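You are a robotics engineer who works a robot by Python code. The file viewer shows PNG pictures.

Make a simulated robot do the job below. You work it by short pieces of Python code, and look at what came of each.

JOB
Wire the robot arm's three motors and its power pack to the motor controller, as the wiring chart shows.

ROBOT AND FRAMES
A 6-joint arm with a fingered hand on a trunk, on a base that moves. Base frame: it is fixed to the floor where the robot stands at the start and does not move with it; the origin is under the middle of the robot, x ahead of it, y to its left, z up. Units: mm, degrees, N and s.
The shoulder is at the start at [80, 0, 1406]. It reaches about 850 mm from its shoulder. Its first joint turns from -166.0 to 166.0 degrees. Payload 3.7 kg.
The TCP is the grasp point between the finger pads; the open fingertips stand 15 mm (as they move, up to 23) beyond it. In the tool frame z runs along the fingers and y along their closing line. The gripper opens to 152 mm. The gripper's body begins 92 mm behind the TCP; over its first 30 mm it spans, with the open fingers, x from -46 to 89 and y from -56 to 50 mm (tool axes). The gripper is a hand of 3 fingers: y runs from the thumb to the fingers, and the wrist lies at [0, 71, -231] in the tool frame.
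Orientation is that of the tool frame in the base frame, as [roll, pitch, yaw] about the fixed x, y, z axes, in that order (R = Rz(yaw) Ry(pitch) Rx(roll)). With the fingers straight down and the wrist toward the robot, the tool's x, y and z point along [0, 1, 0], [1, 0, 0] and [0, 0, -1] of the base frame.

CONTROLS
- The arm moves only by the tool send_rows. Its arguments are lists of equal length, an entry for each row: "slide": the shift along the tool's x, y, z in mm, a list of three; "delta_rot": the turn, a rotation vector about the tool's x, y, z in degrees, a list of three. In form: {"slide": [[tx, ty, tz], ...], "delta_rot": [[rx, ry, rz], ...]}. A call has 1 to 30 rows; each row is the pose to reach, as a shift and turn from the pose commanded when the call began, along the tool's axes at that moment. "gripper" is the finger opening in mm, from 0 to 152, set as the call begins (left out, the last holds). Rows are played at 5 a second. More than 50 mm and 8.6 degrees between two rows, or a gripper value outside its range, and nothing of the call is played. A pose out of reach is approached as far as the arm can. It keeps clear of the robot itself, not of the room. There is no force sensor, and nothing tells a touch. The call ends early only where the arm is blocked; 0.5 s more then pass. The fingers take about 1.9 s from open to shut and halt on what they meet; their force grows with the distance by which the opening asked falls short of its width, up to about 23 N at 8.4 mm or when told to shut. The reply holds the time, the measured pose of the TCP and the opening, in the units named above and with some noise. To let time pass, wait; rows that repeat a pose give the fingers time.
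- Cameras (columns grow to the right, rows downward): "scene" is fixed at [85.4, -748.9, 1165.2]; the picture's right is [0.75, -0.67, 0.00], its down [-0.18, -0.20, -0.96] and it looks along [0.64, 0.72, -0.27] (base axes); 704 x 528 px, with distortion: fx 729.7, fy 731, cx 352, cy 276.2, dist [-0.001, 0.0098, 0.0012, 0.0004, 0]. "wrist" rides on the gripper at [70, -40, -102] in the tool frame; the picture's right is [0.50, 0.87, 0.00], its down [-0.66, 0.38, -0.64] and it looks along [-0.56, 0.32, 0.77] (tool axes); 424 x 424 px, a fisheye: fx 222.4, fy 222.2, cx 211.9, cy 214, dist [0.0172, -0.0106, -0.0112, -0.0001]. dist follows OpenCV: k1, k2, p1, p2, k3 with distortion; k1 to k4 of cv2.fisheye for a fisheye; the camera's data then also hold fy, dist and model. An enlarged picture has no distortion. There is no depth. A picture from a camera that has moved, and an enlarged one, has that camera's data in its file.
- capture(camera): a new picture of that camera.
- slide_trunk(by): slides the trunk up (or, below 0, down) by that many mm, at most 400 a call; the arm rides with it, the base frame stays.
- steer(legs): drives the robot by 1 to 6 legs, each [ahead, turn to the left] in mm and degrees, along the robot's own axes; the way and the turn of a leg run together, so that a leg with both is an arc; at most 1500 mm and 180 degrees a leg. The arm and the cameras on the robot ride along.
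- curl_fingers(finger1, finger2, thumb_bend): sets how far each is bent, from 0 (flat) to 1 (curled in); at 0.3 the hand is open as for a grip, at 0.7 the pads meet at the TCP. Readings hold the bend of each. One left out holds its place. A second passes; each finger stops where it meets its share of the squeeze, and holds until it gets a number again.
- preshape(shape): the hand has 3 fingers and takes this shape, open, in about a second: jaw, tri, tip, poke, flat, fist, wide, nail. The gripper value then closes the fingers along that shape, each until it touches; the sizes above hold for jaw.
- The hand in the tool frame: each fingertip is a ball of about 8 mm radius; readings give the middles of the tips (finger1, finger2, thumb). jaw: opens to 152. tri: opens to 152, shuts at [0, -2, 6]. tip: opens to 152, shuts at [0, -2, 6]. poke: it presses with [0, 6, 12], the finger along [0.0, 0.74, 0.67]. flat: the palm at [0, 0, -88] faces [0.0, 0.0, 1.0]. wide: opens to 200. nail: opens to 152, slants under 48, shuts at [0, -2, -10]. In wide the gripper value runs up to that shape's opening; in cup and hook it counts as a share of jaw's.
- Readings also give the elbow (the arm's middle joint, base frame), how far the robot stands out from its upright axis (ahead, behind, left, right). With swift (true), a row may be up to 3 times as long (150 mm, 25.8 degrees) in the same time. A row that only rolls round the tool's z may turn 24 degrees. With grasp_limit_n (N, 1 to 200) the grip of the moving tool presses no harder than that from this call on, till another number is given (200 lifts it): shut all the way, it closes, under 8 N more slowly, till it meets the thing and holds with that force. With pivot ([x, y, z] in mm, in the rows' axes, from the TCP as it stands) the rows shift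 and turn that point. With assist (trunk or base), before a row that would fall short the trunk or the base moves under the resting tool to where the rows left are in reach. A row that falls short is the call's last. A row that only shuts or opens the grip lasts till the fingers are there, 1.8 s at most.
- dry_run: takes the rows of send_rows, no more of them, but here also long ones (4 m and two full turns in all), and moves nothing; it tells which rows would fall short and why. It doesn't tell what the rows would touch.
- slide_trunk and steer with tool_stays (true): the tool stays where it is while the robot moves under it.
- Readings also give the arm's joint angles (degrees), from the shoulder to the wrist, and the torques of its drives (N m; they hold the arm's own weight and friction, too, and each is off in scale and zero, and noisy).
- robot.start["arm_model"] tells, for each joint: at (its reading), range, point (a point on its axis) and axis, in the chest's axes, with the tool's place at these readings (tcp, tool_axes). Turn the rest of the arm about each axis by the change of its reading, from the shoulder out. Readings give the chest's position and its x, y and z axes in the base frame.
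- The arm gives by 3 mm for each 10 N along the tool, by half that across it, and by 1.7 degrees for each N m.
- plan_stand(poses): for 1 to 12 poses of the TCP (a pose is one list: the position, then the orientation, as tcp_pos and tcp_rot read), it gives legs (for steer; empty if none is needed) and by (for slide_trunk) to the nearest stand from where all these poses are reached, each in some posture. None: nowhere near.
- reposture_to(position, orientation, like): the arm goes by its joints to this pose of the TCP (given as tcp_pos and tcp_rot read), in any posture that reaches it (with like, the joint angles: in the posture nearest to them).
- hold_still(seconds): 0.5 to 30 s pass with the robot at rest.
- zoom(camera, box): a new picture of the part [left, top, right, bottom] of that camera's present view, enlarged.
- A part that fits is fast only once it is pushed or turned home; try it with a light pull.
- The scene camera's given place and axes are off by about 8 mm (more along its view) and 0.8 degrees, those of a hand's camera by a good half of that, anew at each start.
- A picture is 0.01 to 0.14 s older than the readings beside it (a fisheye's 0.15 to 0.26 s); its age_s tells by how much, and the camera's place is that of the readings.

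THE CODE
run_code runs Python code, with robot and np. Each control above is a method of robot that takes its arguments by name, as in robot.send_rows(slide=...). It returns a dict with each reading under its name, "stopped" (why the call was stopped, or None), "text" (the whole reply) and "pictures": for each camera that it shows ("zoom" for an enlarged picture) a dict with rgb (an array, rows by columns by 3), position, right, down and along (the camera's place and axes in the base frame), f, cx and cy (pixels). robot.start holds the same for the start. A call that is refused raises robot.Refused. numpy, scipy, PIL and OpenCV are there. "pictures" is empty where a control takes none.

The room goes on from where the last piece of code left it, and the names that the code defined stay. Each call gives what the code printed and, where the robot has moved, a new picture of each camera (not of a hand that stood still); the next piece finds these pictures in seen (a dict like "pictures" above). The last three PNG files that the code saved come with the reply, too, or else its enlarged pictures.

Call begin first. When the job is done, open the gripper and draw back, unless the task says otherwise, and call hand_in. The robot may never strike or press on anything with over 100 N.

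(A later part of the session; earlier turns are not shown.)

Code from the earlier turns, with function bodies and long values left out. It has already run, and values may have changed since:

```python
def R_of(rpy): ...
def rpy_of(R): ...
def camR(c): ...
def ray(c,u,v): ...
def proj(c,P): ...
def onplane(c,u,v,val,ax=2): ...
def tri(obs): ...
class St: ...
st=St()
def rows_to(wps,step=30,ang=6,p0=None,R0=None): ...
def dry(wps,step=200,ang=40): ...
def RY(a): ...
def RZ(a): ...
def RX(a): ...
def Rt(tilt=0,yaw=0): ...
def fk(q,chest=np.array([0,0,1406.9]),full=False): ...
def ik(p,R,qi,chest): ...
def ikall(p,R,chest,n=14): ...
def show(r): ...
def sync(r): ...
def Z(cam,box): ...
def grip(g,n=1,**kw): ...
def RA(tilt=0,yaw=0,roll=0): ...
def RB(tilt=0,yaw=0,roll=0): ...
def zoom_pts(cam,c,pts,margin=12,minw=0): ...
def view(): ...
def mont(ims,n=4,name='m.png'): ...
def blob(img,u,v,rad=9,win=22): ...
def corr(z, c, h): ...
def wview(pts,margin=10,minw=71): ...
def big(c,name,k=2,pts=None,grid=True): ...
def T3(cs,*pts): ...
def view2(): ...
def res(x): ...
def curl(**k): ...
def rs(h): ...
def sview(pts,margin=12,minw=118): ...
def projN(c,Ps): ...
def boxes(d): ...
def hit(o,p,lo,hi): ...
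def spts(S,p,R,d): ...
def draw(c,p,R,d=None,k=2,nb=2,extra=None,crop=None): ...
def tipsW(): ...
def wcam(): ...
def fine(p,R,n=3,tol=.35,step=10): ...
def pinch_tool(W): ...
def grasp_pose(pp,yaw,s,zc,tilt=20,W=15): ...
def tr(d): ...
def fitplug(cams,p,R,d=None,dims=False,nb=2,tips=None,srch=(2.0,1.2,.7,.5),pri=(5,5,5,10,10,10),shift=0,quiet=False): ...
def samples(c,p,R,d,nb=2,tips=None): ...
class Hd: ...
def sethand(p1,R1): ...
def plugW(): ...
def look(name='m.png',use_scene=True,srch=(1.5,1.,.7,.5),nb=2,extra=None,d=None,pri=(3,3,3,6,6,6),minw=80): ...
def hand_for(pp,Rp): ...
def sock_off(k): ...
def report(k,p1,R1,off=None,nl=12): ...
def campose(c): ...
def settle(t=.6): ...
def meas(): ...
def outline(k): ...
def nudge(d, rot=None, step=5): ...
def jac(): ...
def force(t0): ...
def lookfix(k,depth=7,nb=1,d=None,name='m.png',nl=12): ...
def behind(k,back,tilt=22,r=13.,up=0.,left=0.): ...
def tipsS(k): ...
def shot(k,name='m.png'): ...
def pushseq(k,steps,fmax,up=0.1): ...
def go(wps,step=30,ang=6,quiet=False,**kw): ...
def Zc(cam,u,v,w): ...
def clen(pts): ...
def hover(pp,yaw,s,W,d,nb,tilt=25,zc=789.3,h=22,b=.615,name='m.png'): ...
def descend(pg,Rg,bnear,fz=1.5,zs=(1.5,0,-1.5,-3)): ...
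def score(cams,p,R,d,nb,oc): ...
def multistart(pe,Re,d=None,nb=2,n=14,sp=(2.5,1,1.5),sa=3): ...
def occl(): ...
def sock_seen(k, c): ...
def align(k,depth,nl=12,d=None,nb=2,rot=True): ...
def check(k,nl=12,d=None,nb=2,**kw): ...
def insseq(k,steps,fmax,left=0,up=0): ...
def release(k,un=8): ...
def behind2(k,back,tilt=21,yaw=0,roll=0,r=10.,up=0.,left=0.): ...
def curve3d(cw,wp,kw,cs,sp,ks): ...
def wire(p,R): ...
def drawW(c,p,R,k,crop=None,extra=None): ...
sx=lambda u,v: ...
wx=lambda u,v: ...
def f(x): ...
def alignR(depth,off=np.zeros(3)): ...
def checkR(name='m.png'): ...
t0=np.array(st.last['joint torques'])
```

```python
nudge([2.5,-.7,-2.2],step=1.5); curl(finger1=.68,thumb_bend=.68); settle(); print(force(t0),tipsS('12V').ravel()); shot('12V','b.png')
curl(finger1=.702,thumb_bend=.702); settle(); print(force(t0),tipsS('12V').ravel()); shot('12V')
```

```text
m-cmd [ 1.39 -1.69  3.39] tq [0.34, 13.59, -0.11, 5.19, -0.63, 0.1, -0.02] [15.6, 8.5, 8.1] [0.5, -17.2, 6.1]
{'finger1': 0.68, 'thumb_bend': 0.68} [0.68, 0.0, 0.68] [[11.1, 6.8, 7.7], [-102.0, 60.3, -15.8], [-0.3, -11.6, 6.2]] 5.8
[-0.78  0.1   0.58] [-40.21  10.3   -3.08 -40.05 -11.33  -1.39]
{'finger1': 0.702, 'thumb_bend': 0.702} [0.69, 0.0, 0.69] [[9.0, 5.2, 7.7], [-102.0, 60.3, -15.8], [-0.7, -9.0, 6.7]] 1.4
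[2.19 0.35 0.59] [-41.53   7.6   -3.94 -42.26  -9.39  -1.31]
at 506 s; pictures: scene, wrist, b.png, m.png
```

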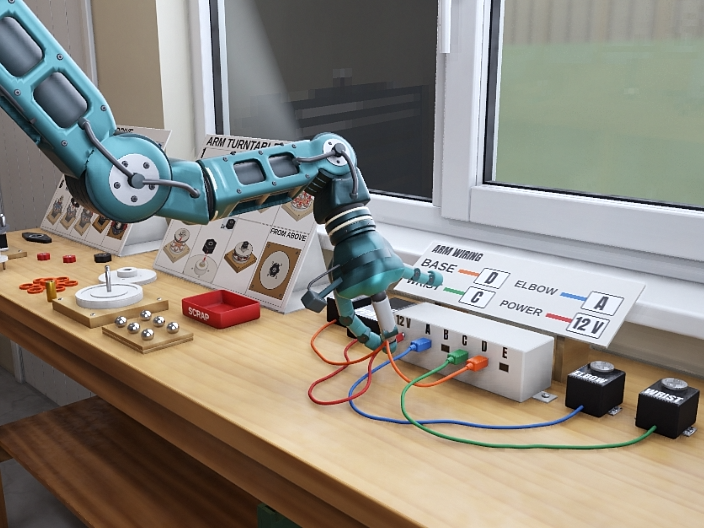

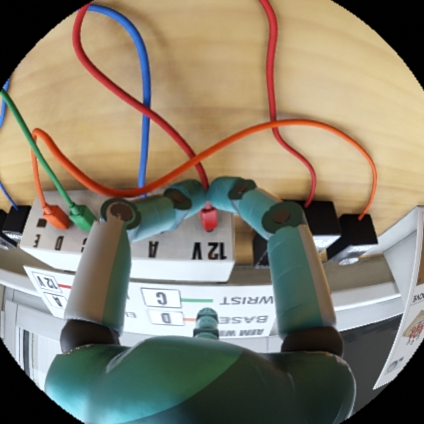

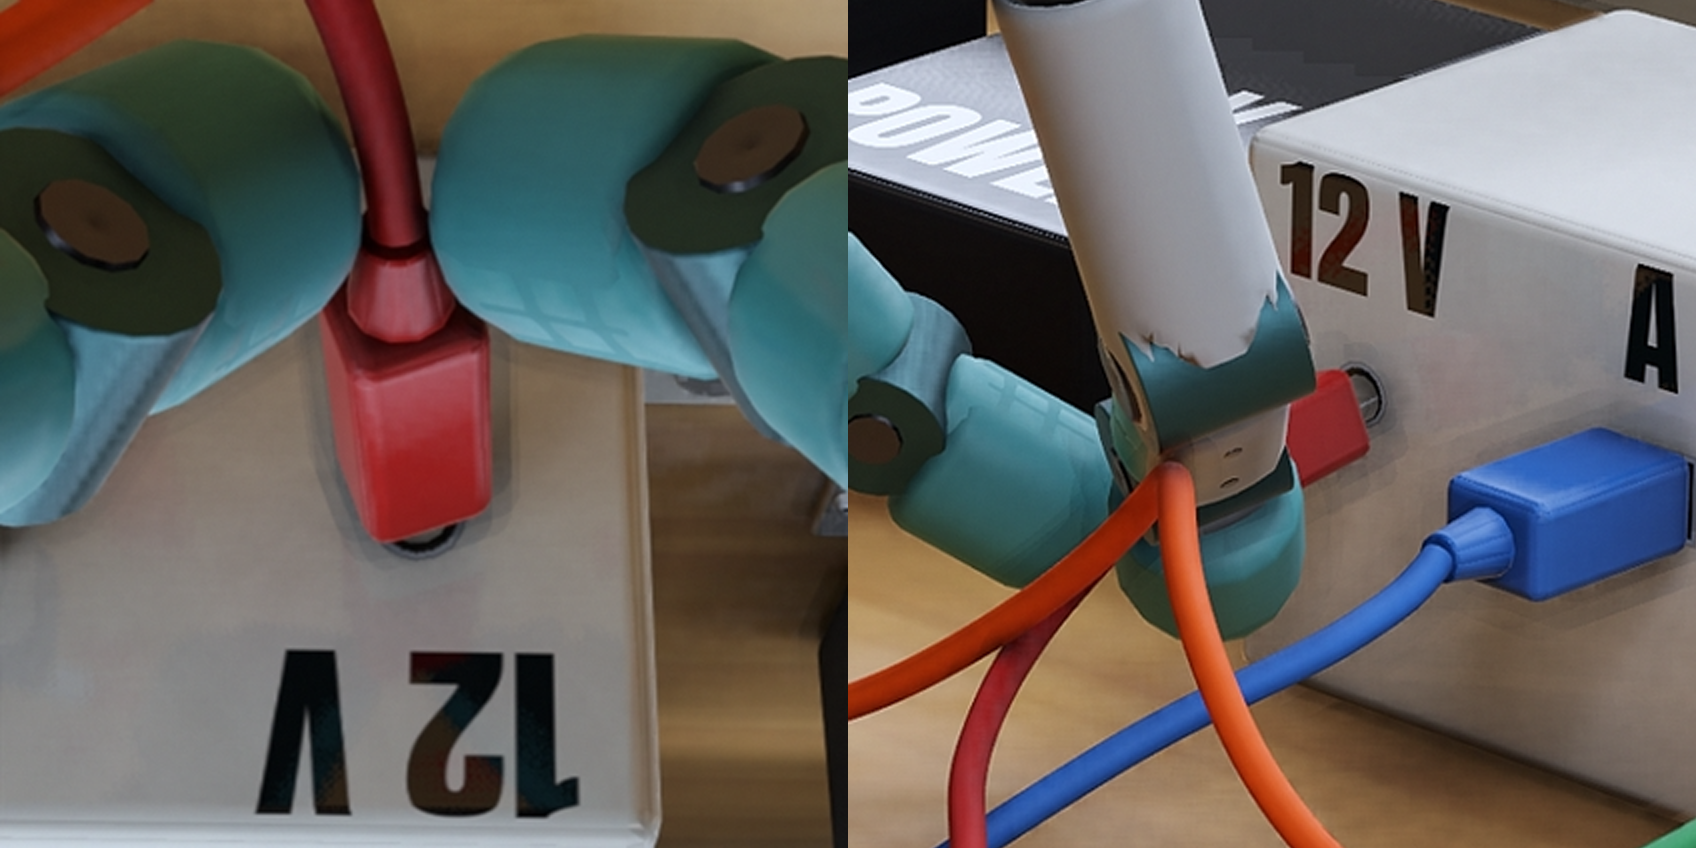

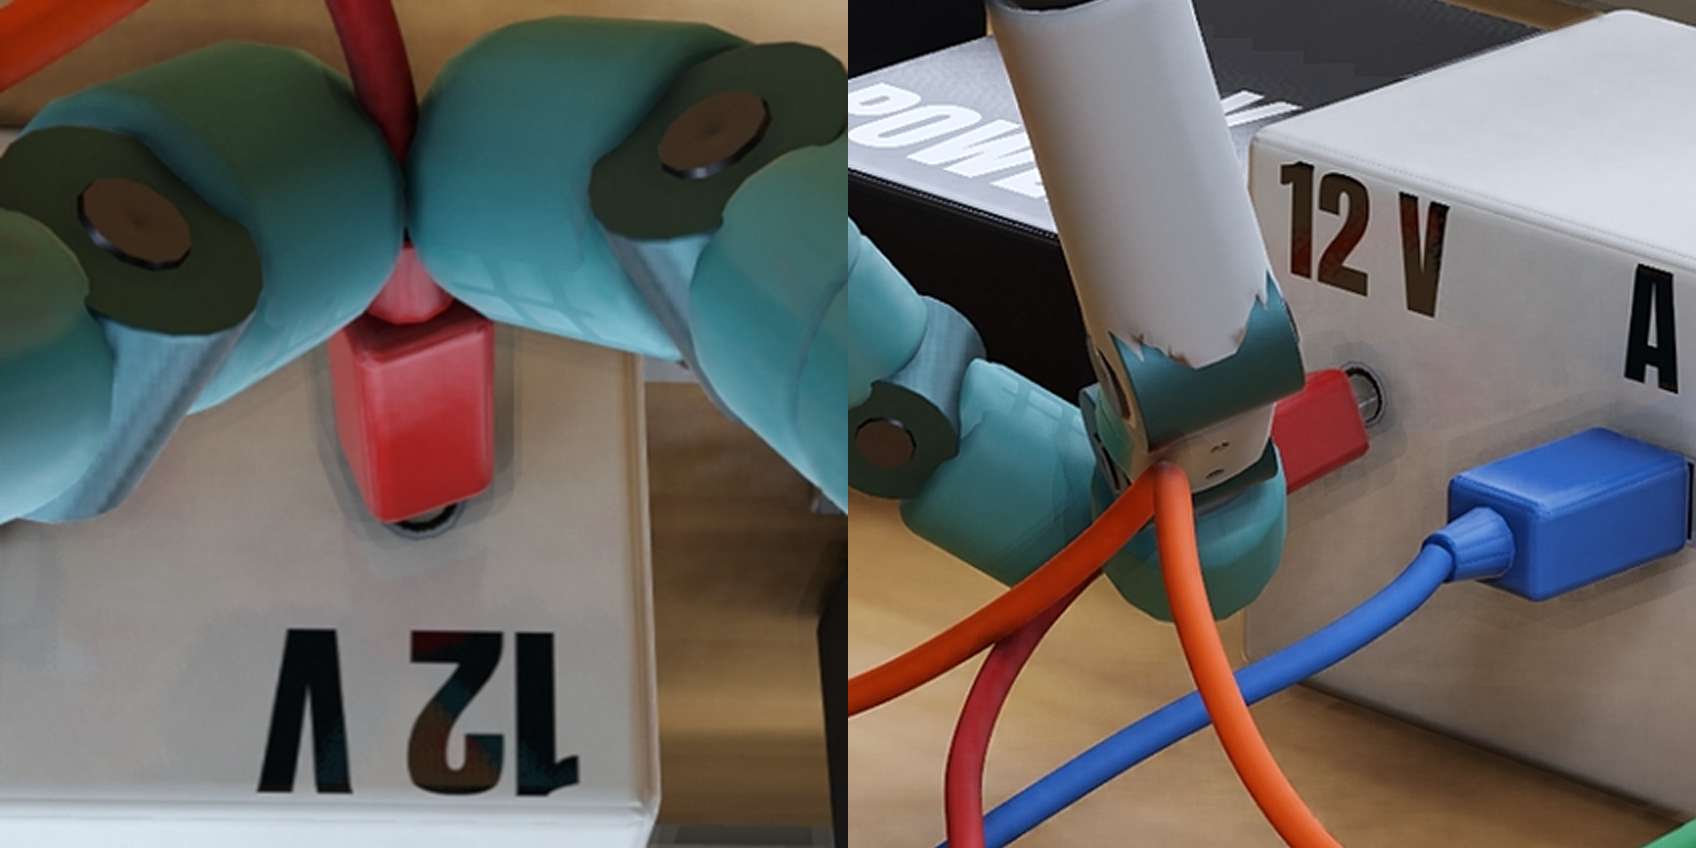

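```python
nudge([1,1.3,3.0],step=1.2); print(force(t0),tipsS('12V').ravel())
pushseq('12V',[2.5,2.5,2.5,2.5],11,up=.12)
```

```text
m-cmd [ 0.06 -2.26  1.03] tq [-0.6, 15.59, 0.73, 6.21, -0.4, 1.06, 0.37] [9.0, 5.2, 7.7] [0.3, -9.4, 5.0]
[ 3.91  0.72 -0.15] [-39.49   8.59  -2.05 -40.19  -8.4    0.6 ]
m-cmd [-2.55 -2.33  1.45] tq [-0.69, 17.45, 0.18, 6.97, -0.35, 1.8, 0.64] [9.0, 5.2, 7.7] [0.4, -8.5, 4.6]
F [ 7.44  0.09 -0.22] [-39.62   8.59  -1.25 -40.12  -7.59   1.77]
m-cmd [-3.   -0.73  1.83] tq [-1.0, 17.96, 0.44, 7.38, -0.3, 2.07, 0.79] [10.0, 5.7, 7.9] [0.4, -8.5, 4.6]
F [ 8.5   0.41 -0.07] [-38.1   11.14  -0.96 -38.08  -5.98   2.45]
m-cmd [-4.07 -0.9   2.51] tq [-1.16, 17.58, 0.4, 7.41, -0.21, 2.0, 0.74] [10.0, 5.7, 7.9] [0.4, -5.5, 2.5]
F [ 7.95  0.86 -0.02] [-36.63  10.96   0.01 -36.    -3.57   5.94]
m-cmd [-2.89 -0.9   3.65] tq [-0.27, 16.71, 0.44, 5.79, -0.33, 1.84, 0.67] [6.6, 4.7, 5.3] [0.3, -10.9, 9.1]
F [ 9.25 -1.11 -4.03] [-31.58   8.38   4.73 -32.37  -8.27   0.27]
at 513 s; pictures: scene, wrist, a.png
```

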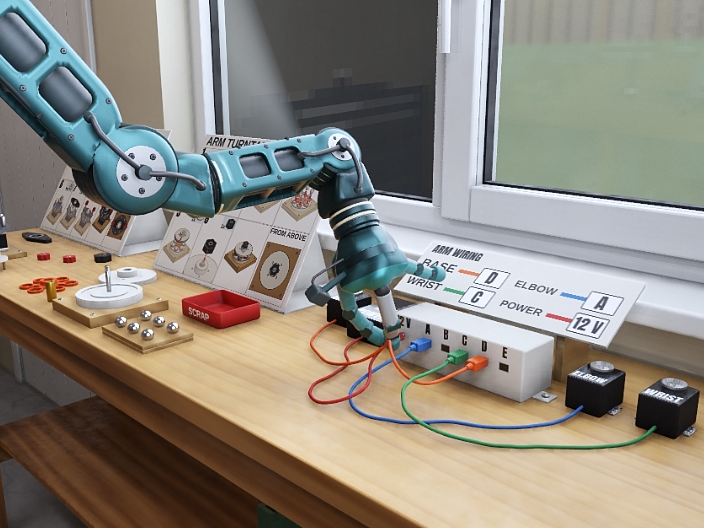

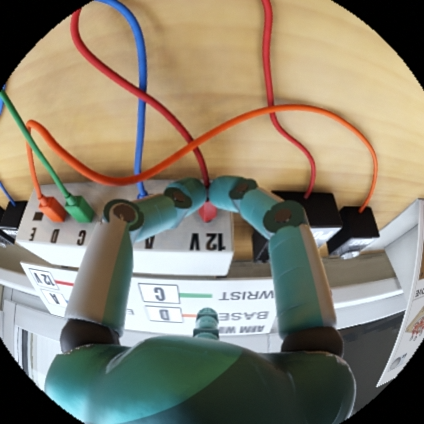

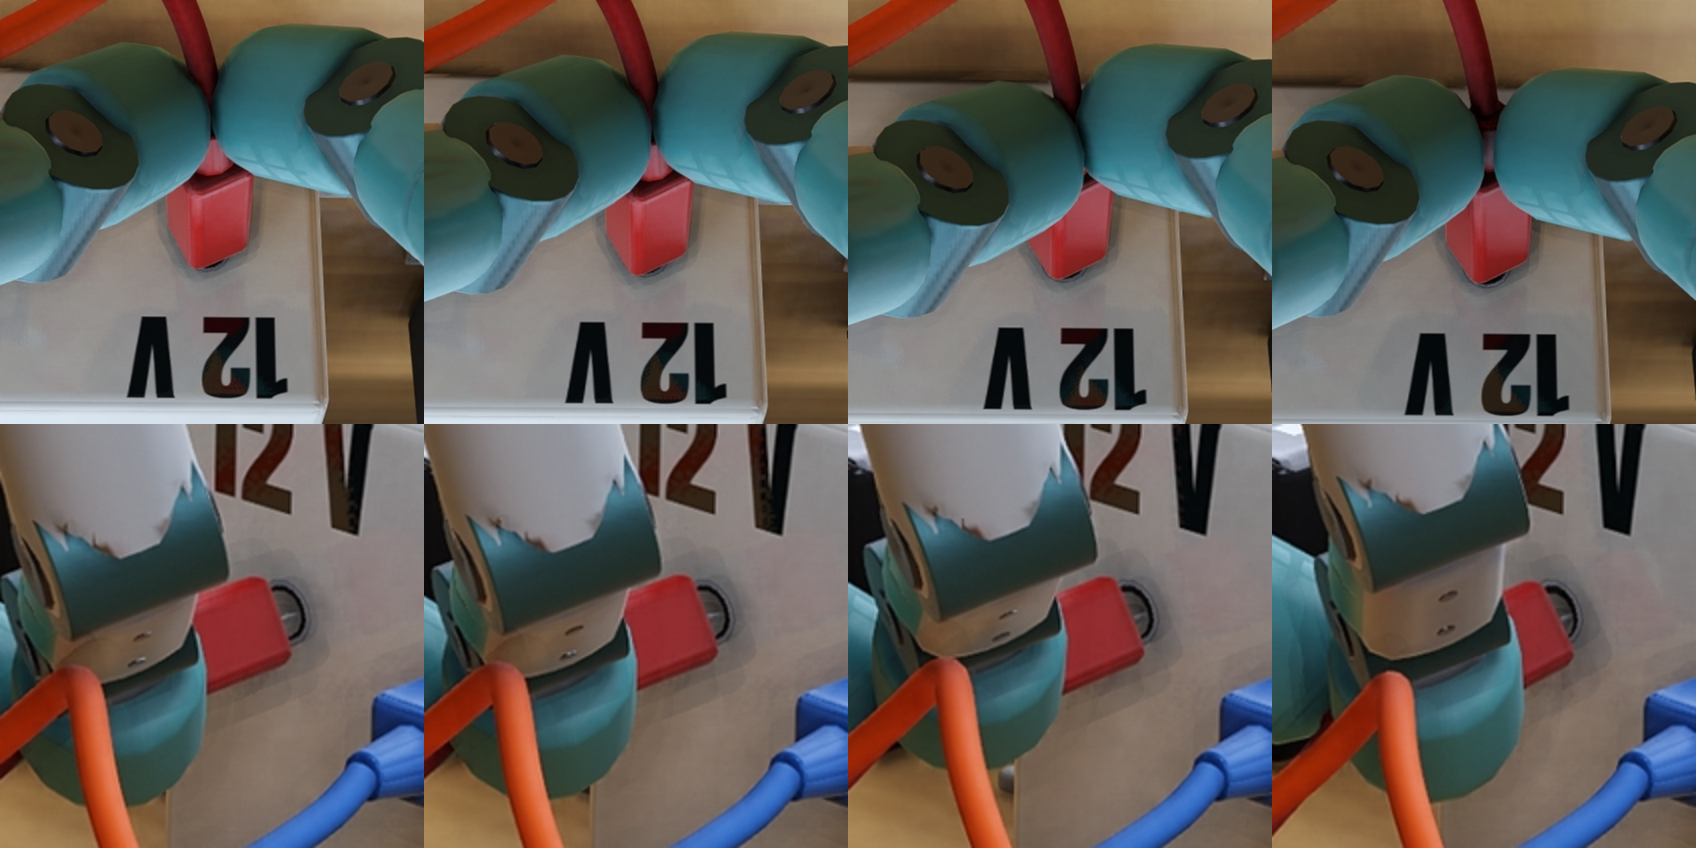

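```python
nudge([-6.5,0,-1.5],step=1.5); print(force(t0),tipsS('12V').ravel())
curl(finger1=.66,thumb_bend=.66); settle(); print(force(t0),tipsS('12V').ravel())
go(behind2('12V',39.5,r=9,up=-6.5,left=.7),step=2,quiet=True); settle(); print(force(t0),tipsS('12V').ravel()); t0=np.array(st.last['joint torques'])
curl(finger1=.684,thumb_bend=.684); settle(); print(force(t0),tipsS('12V').ravel()); shot('12V')
```

```text
m-cmd [ 0.57 -0.49  4.39] tq [0.79, 12.58, 0.13, 4.83, -0.73, 0.28, 0.12] [6.8, 3.0, 6.3] [0.0, -11.0, 7.4]
[ 0.61 -1.14 -2.73] [-35.18   7.41   2.65 -35.76  -8.11   1.16]
{'finger1': 0.66, 'thumb_bend': 0.66} [0.66, 0.0, 0.66] [[14.5, 7.8, 6.0], [-102.0, 60.3, -15.8], [0.6, -16.9, 5.6]] 13.5
[ 0.22  0.66 -0.37] [-38.47  14.72  -1.62 -38.22 -13.11  -1.63]
[ 0.48  0.01 -0.74] [-43.55  14.61  -5.54 -43.26 -13.22  -5.61]
{'finger1': 0.684, 'thumb_bend': 0.684} [0.68, 0.0, 0.68] [[10.2, 5.2, 5.4], [-102.0, 60.3, -15.8], [-0.4, -12.4, 5.6]] 6.5
[-0.51  0.51  0.8 ] [-41.49  10.11  -4.12 -41.   -10.43  -4.27]
at 520 s; pictures: scene, wrist, m.png
```

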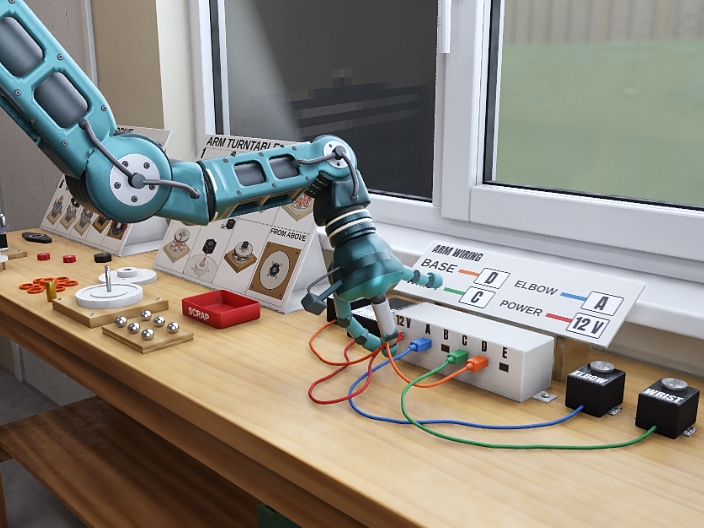

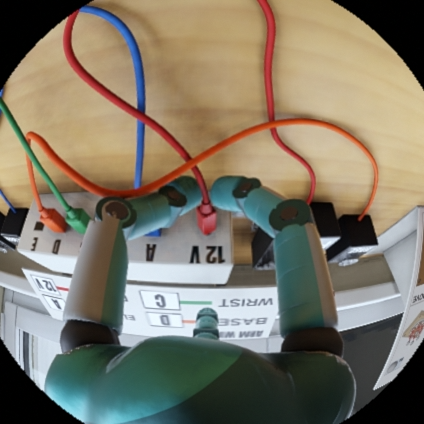

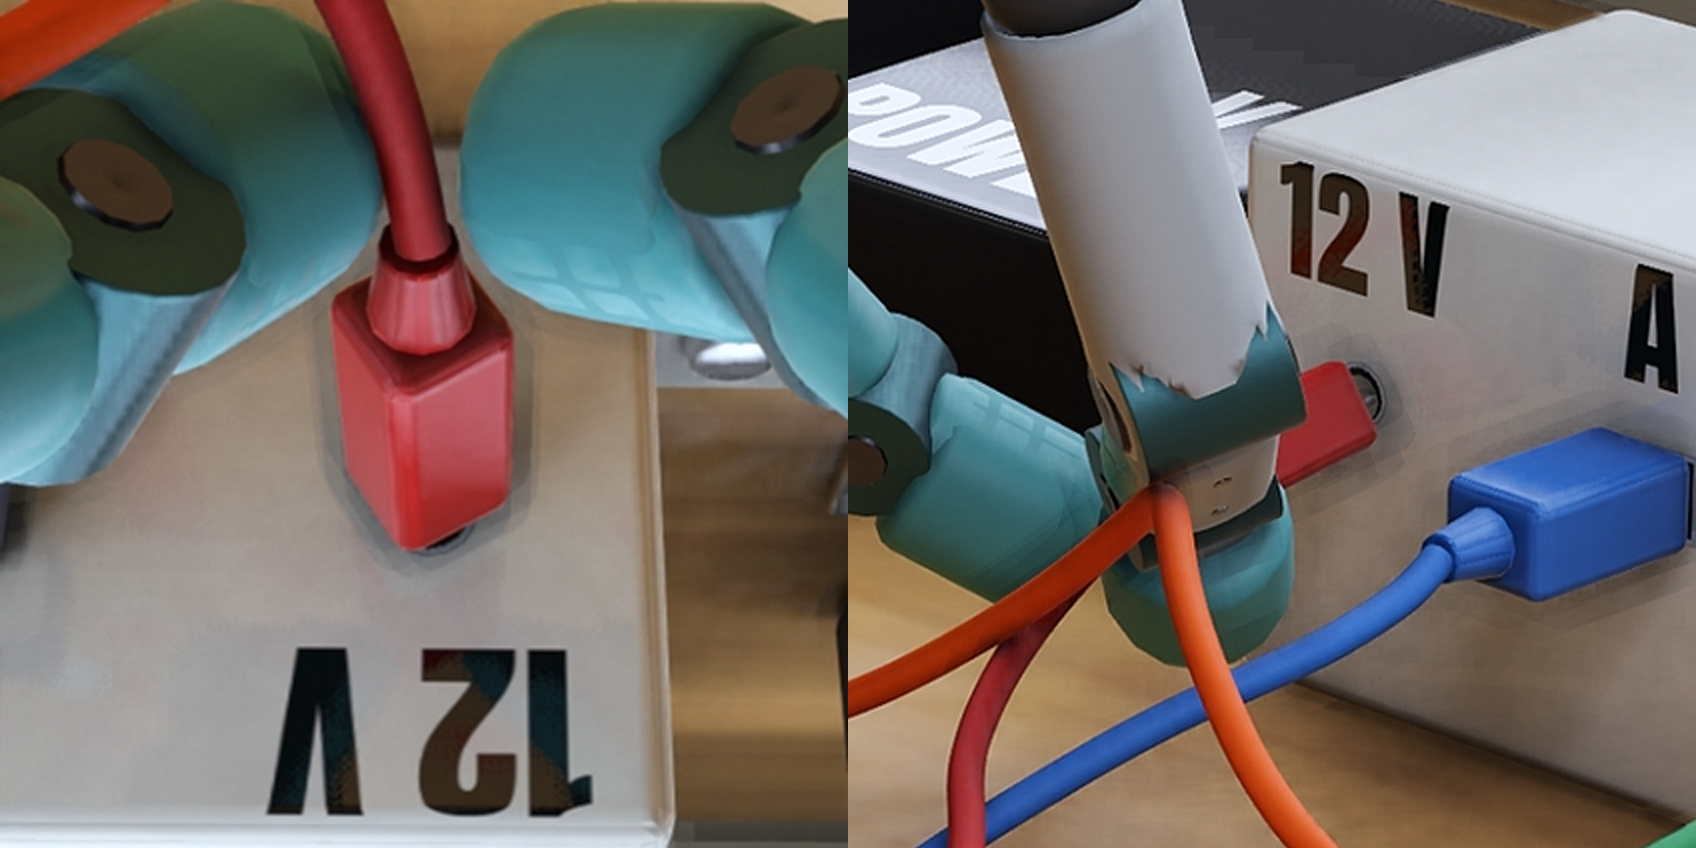

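```python
nudge([1.5,0,-1.0],step=1.5); curl(finger1=.703,thumb_bend=.703); settle(); print(force(t0),tipsS('12V').ravel())
pushseq('12V',[3,3,3,3],12,up=.22)
```

```text
m-cmd [ 1.27 -3.49  2.94] tq [0.15, 13.56, 0.35, 5.36, -0.6, 0.11, 0.05] [10.2, 5.2, 5.4] [-0.4, -12.4, 5.6]
{'finger1': 0.703, 'thumb_bend': 0.703} [0.69, 0.0, 0.7] [[8.1, 4.6, 7.2], [-102.0, 60.3, -15.8], [0.1, -9.1, 7.1]] 0.9
[2.01 0.94 0.66] [-39.18   8.55  -7.84 -39.1   -7.32  -7.8 ]
m-cmd [-3.5  -1.22  0.41] tq [-0.63, 16.78, 0.36, 6.93, -0.37, 1.44, 0.47] [8.1, 4.6, 7.2] [0.1, -9.1, 7.1]
F [4.87 0.49 1.43] [-39.75   8.83  -8.48 -39.66  -7.04  -8.44]
m-cmd [-1.18 -0.44  0.63] tq [-0.02, 15.05, 0.15, 6.41, -0.57, 0.6, 0.21] [7.1, 4.1, 7.7] [0.3, -9.2, 6.9]
F [0.6  0.35 2.49] [-33.64   8.67  -7.86 -34.61  -6.25  -7.46]
m-cmd [-2.3  -2.38  0.13] tq [-1.13, 17.81, 0.38, 7.54, -0.31, 1.51, 0.51] [8.2, 4.1, 6.1] [0.8, -7.2, 4.5]
F [4.91 1.42 3.42] [-33.25   7.28  -6.53 -33.1   -6.21  -4.83]
m-cmd [-4.34 -0.68 -0.44] tq [-1.55, 19.67, 0.0, 8.68, -0.27, 1.95, 0.66] [8.2, 4.1, 6.1] [0.8, -7.2, 4.5]
F [6.33 1.9  5.68] [-32.31   8.98  -6.44 -32.15  -4.51  -4.74]
at 529 s; pictures: scene, wrist, a.png
```

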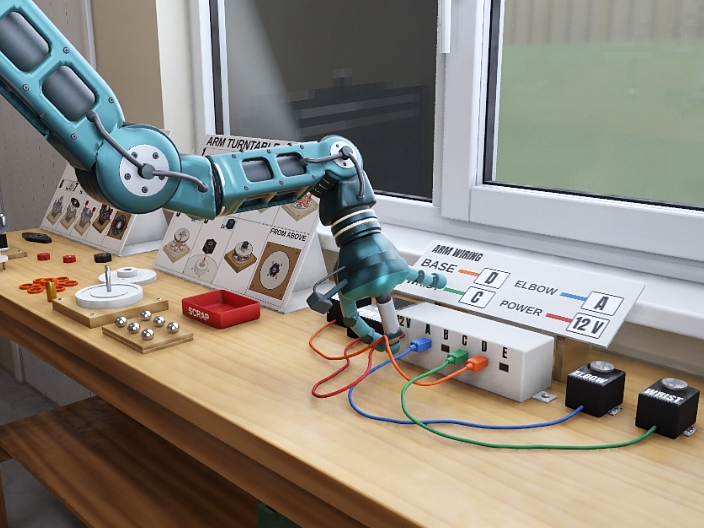

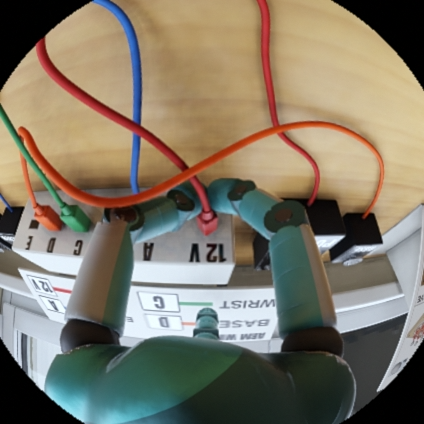

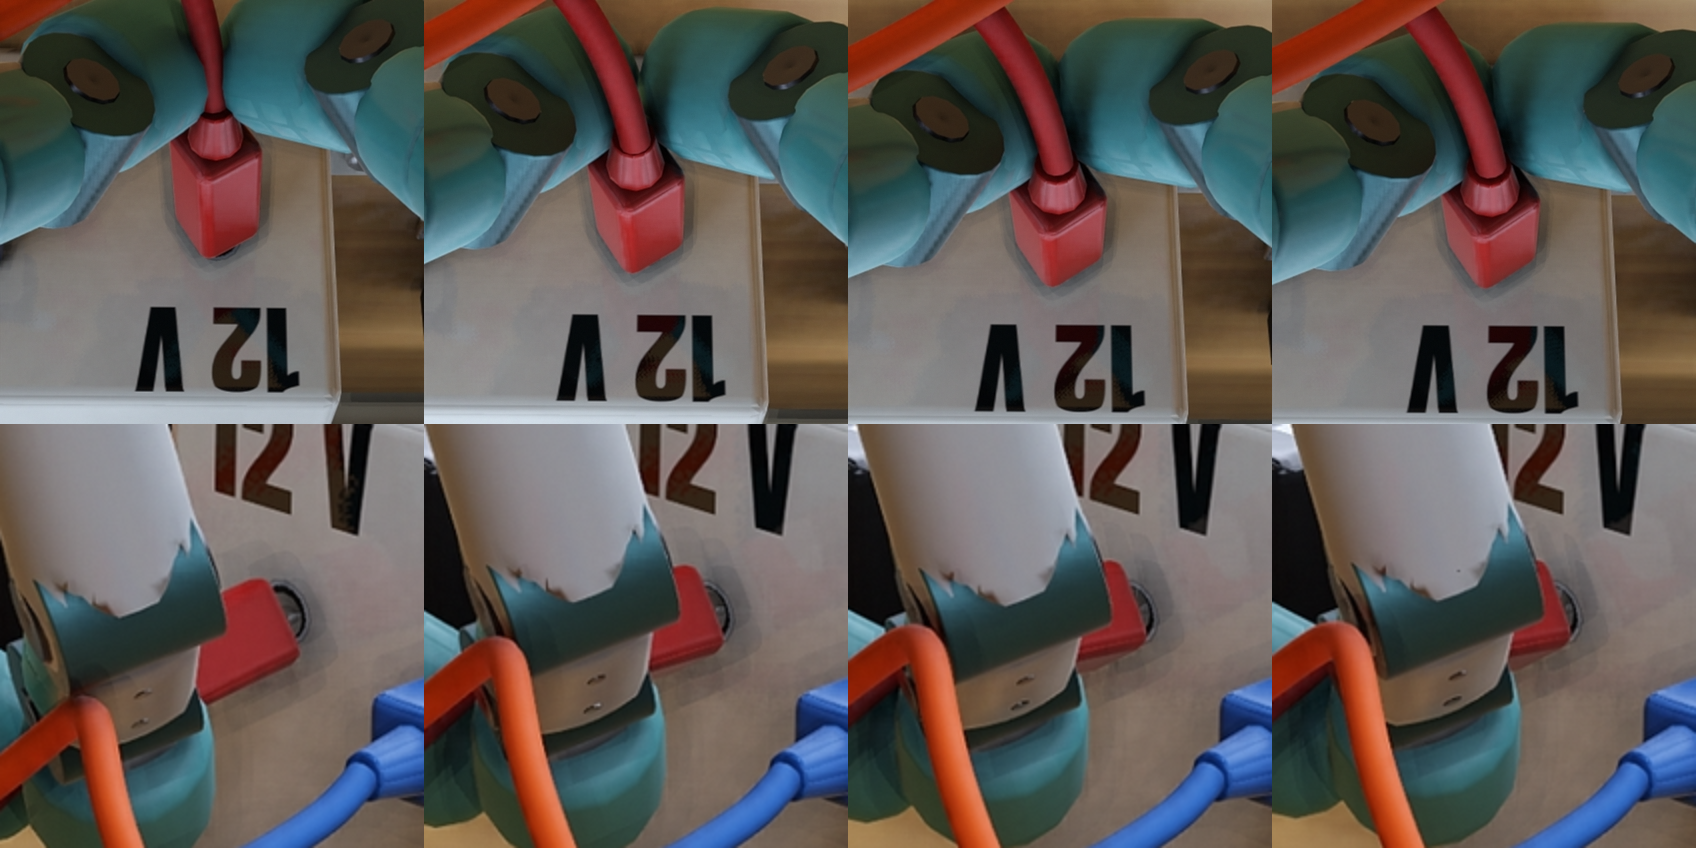

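```python
nudge([-5,0,-3],step=1.5); print(force(t0),tipsS('12V').ravel())
curl(finger1=.645,thumb_bend=.645); settle(); print(force(t0),tipsS('12V').ravel())
print(dry([behind2('12V',40,tilt=28,roll=-25,r=13,up=-1)],30,8)[:300])
go(behind2('12V',42,tilt=28,roll=-25,r=13,up=-1.5),step=2,ang=2.5,quiet=True); settle(); print(tipsS('12V').ravel(),tipsW()[1]); t0=np.array(st.last['joint torques'])
cw,cs_=shot('12V')
```

```text
m-cmd [ 0.21 -3.04  1.06] tq [-0.24, 16.38, 0.35, 6.62, -0.64, 0.73, 0.26] [7.4, 3.8, 5.7] [-0.3, -5.8, 4.8]
[1.56 0.48 3.62] [-32.36   5.94  -7.4  -30.9   -6.22  -5.93]
{'finger1': 0.645, 'thumb_bend': 0.645} [0.64, 0.0, 0.63] [[18.2, 9.6, 6.6], [-102.0, 60.3, -15.8], [0.1, -19.8, 5.4]] 20.4
[-0.28 -0.11  0.4 ] [-37.37  18.79  -7.31 -37.34 -16.1   -7.74]
every row is in reach
fingertips at the last pose, as now bent (base frame): [[727.0, -81.0, 811.0], [830.0, -57.0, 891.0], [729.0, -113.0, 826.0]]
[-45.51  15.64  -7.47 -45.48 -16.17   6.88] [828.36 -56.97 891.51]
at 535 s; pictures: scene, wrist, m.png
```

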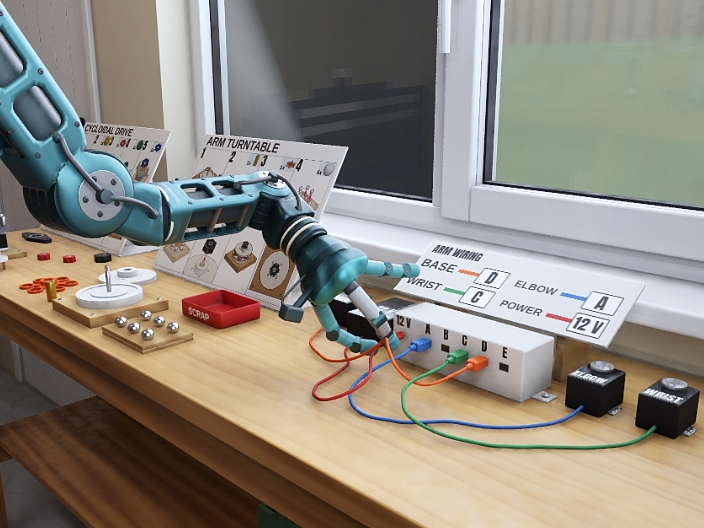

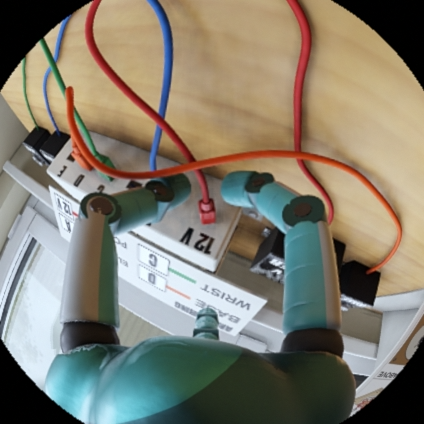

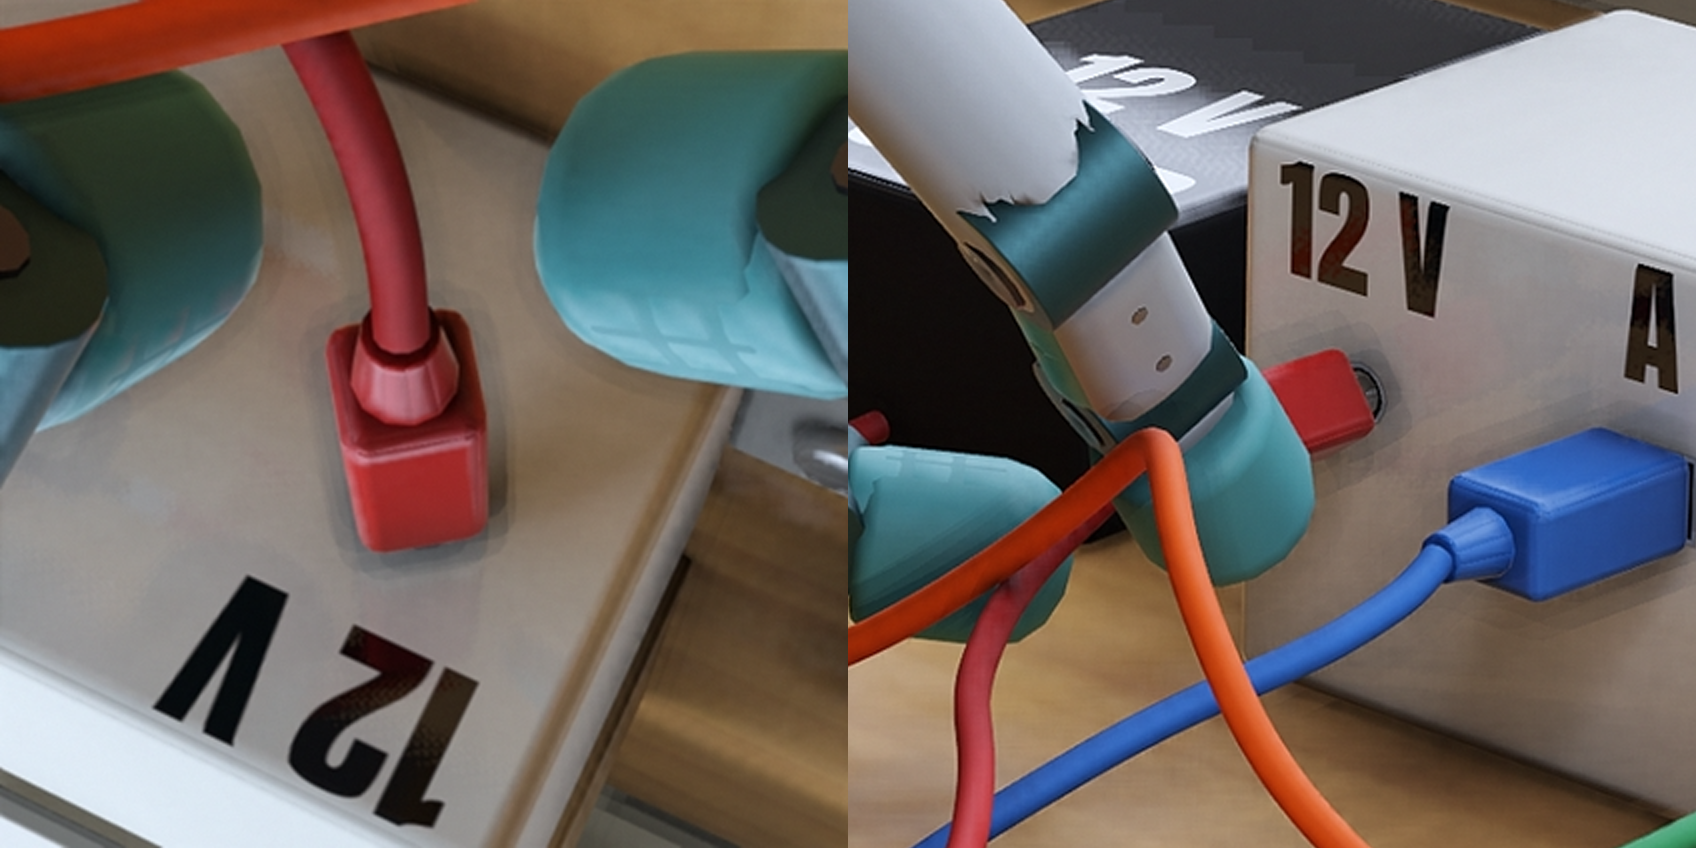

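```python
print(tipsS('12V'))
print(force(t0))
```

```text
[[-45.51  15.64  -7.47]
 [-45.48 -16.17   6.88]]
[0. 0. 0.]
at 535 s; pictures: none, as the robot has not moved
```

```python
cw,cs_=shot('12V','m.png')
c=robot.capture(camera='wrist')['pictures']['wrist']; big(c,'w.png',2)
c=robot.capture(camera='scene')['pictures']['scene']; big(c,'s.png',2)
print(st.last['bend'],st.last['fingertips'])
```

```text
[0.64, 0.0, 0.63] [[17.4, 10.5, 5.1], [-102.0, 60.3, -15.8], [0.1, -19.8, 5.4]]
at 535 s; pictures: m.png, w.png, s.png
```

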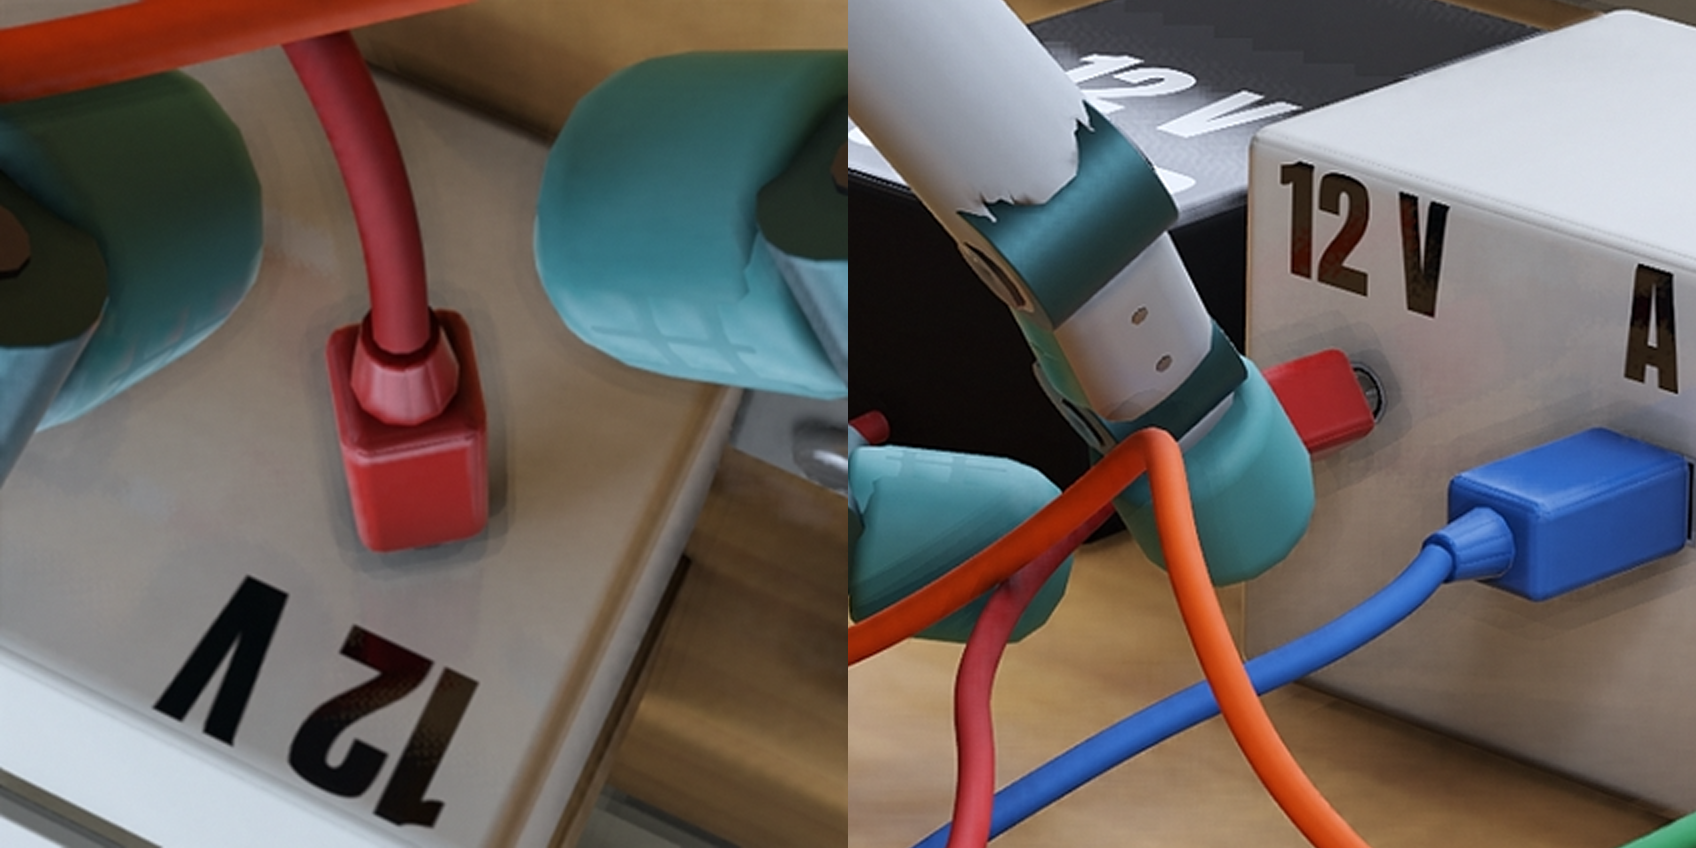

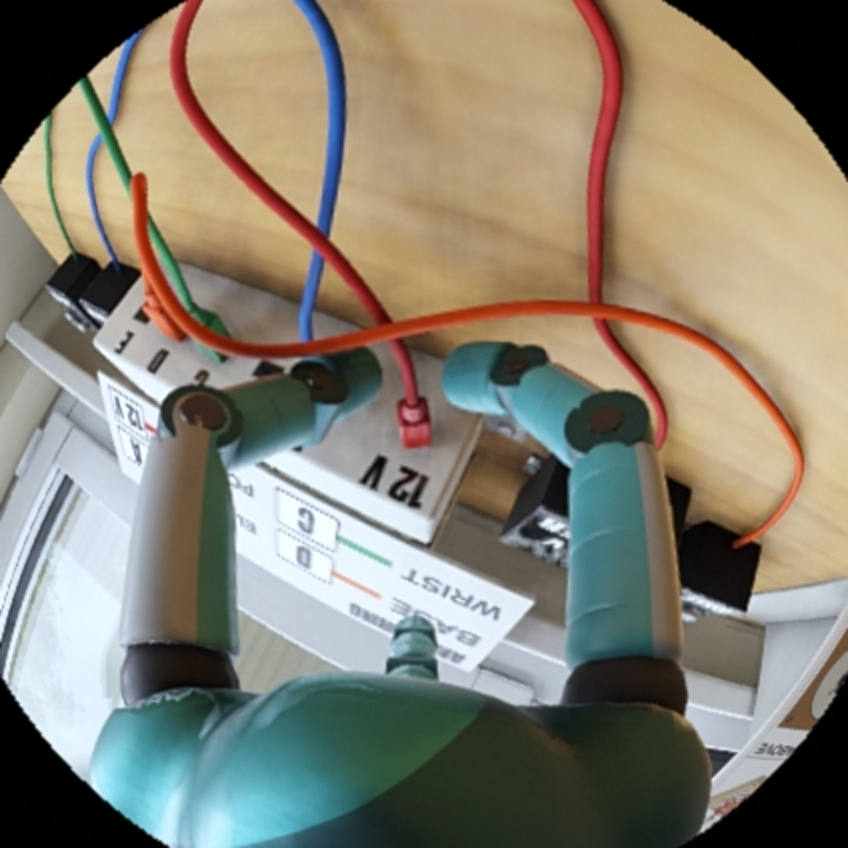

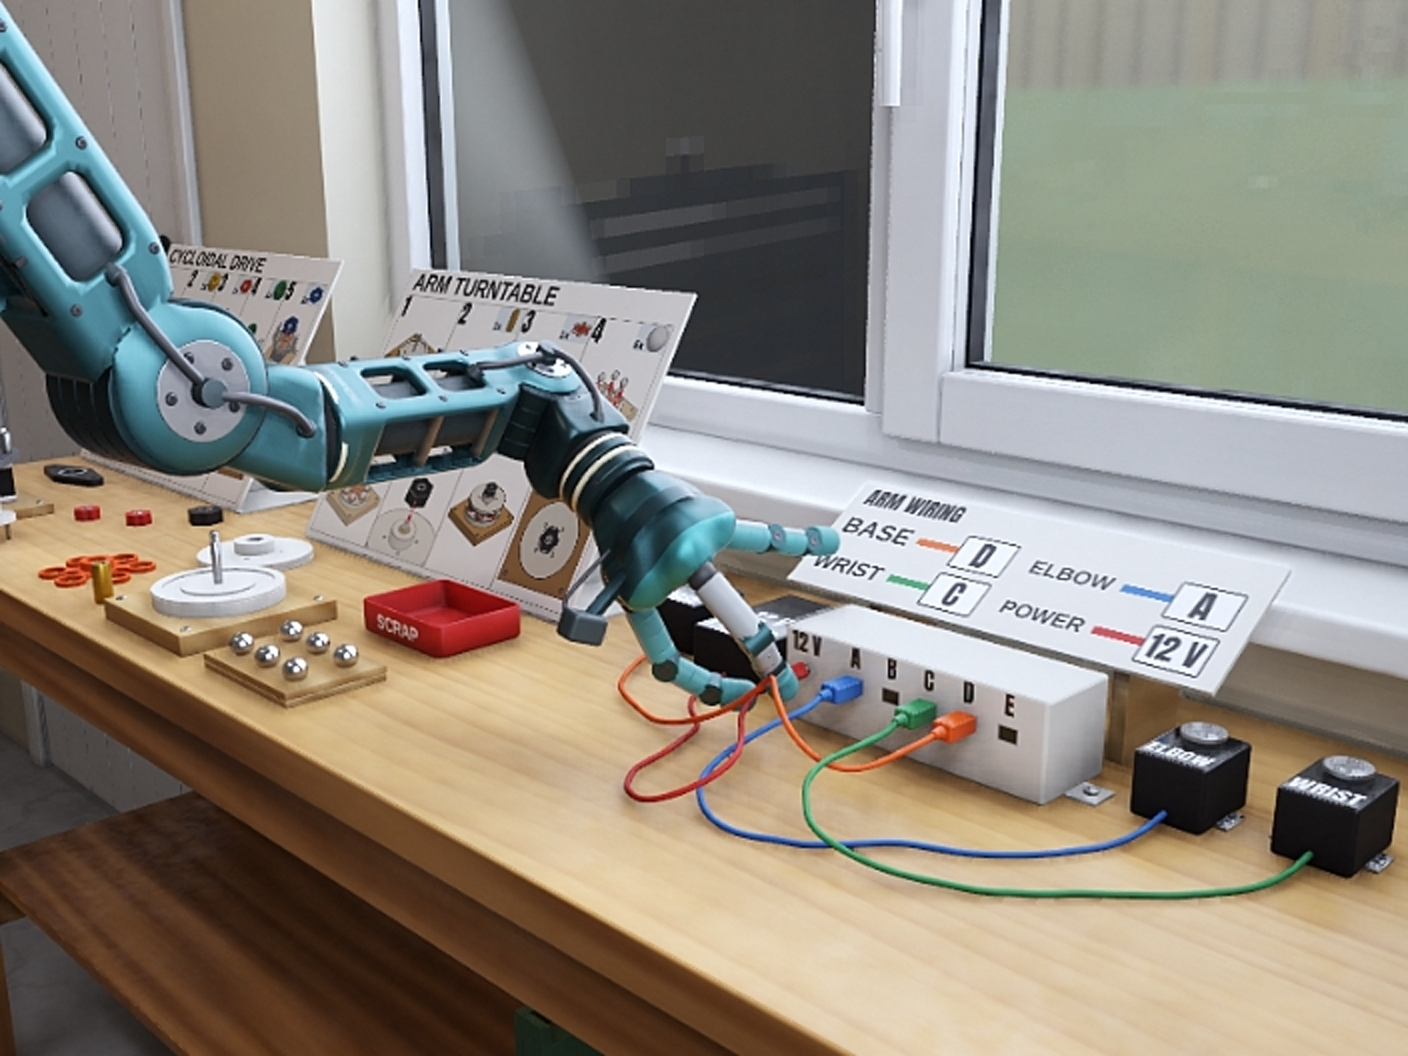

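```python
nudge([11,0,0],step=4); print(force(t0),tipsS('12V'))
cw,cs_=shot('12V','m.png')
```

```text
m-cmd [0.75 0.47 1.59] tq [0.15, 12.17, 0.4, 5.41, -0.96, 0.04, 0.09] [17.4, 10.5, 5.1] [0.1, -19.8, 5.4]
[-1.08  0.57  0.42] [[-35.06  17.57  -9.  ]
 [-35.03 -14.22   5.39]]
at 537 s; pictures: scene, wrist, m.png
```

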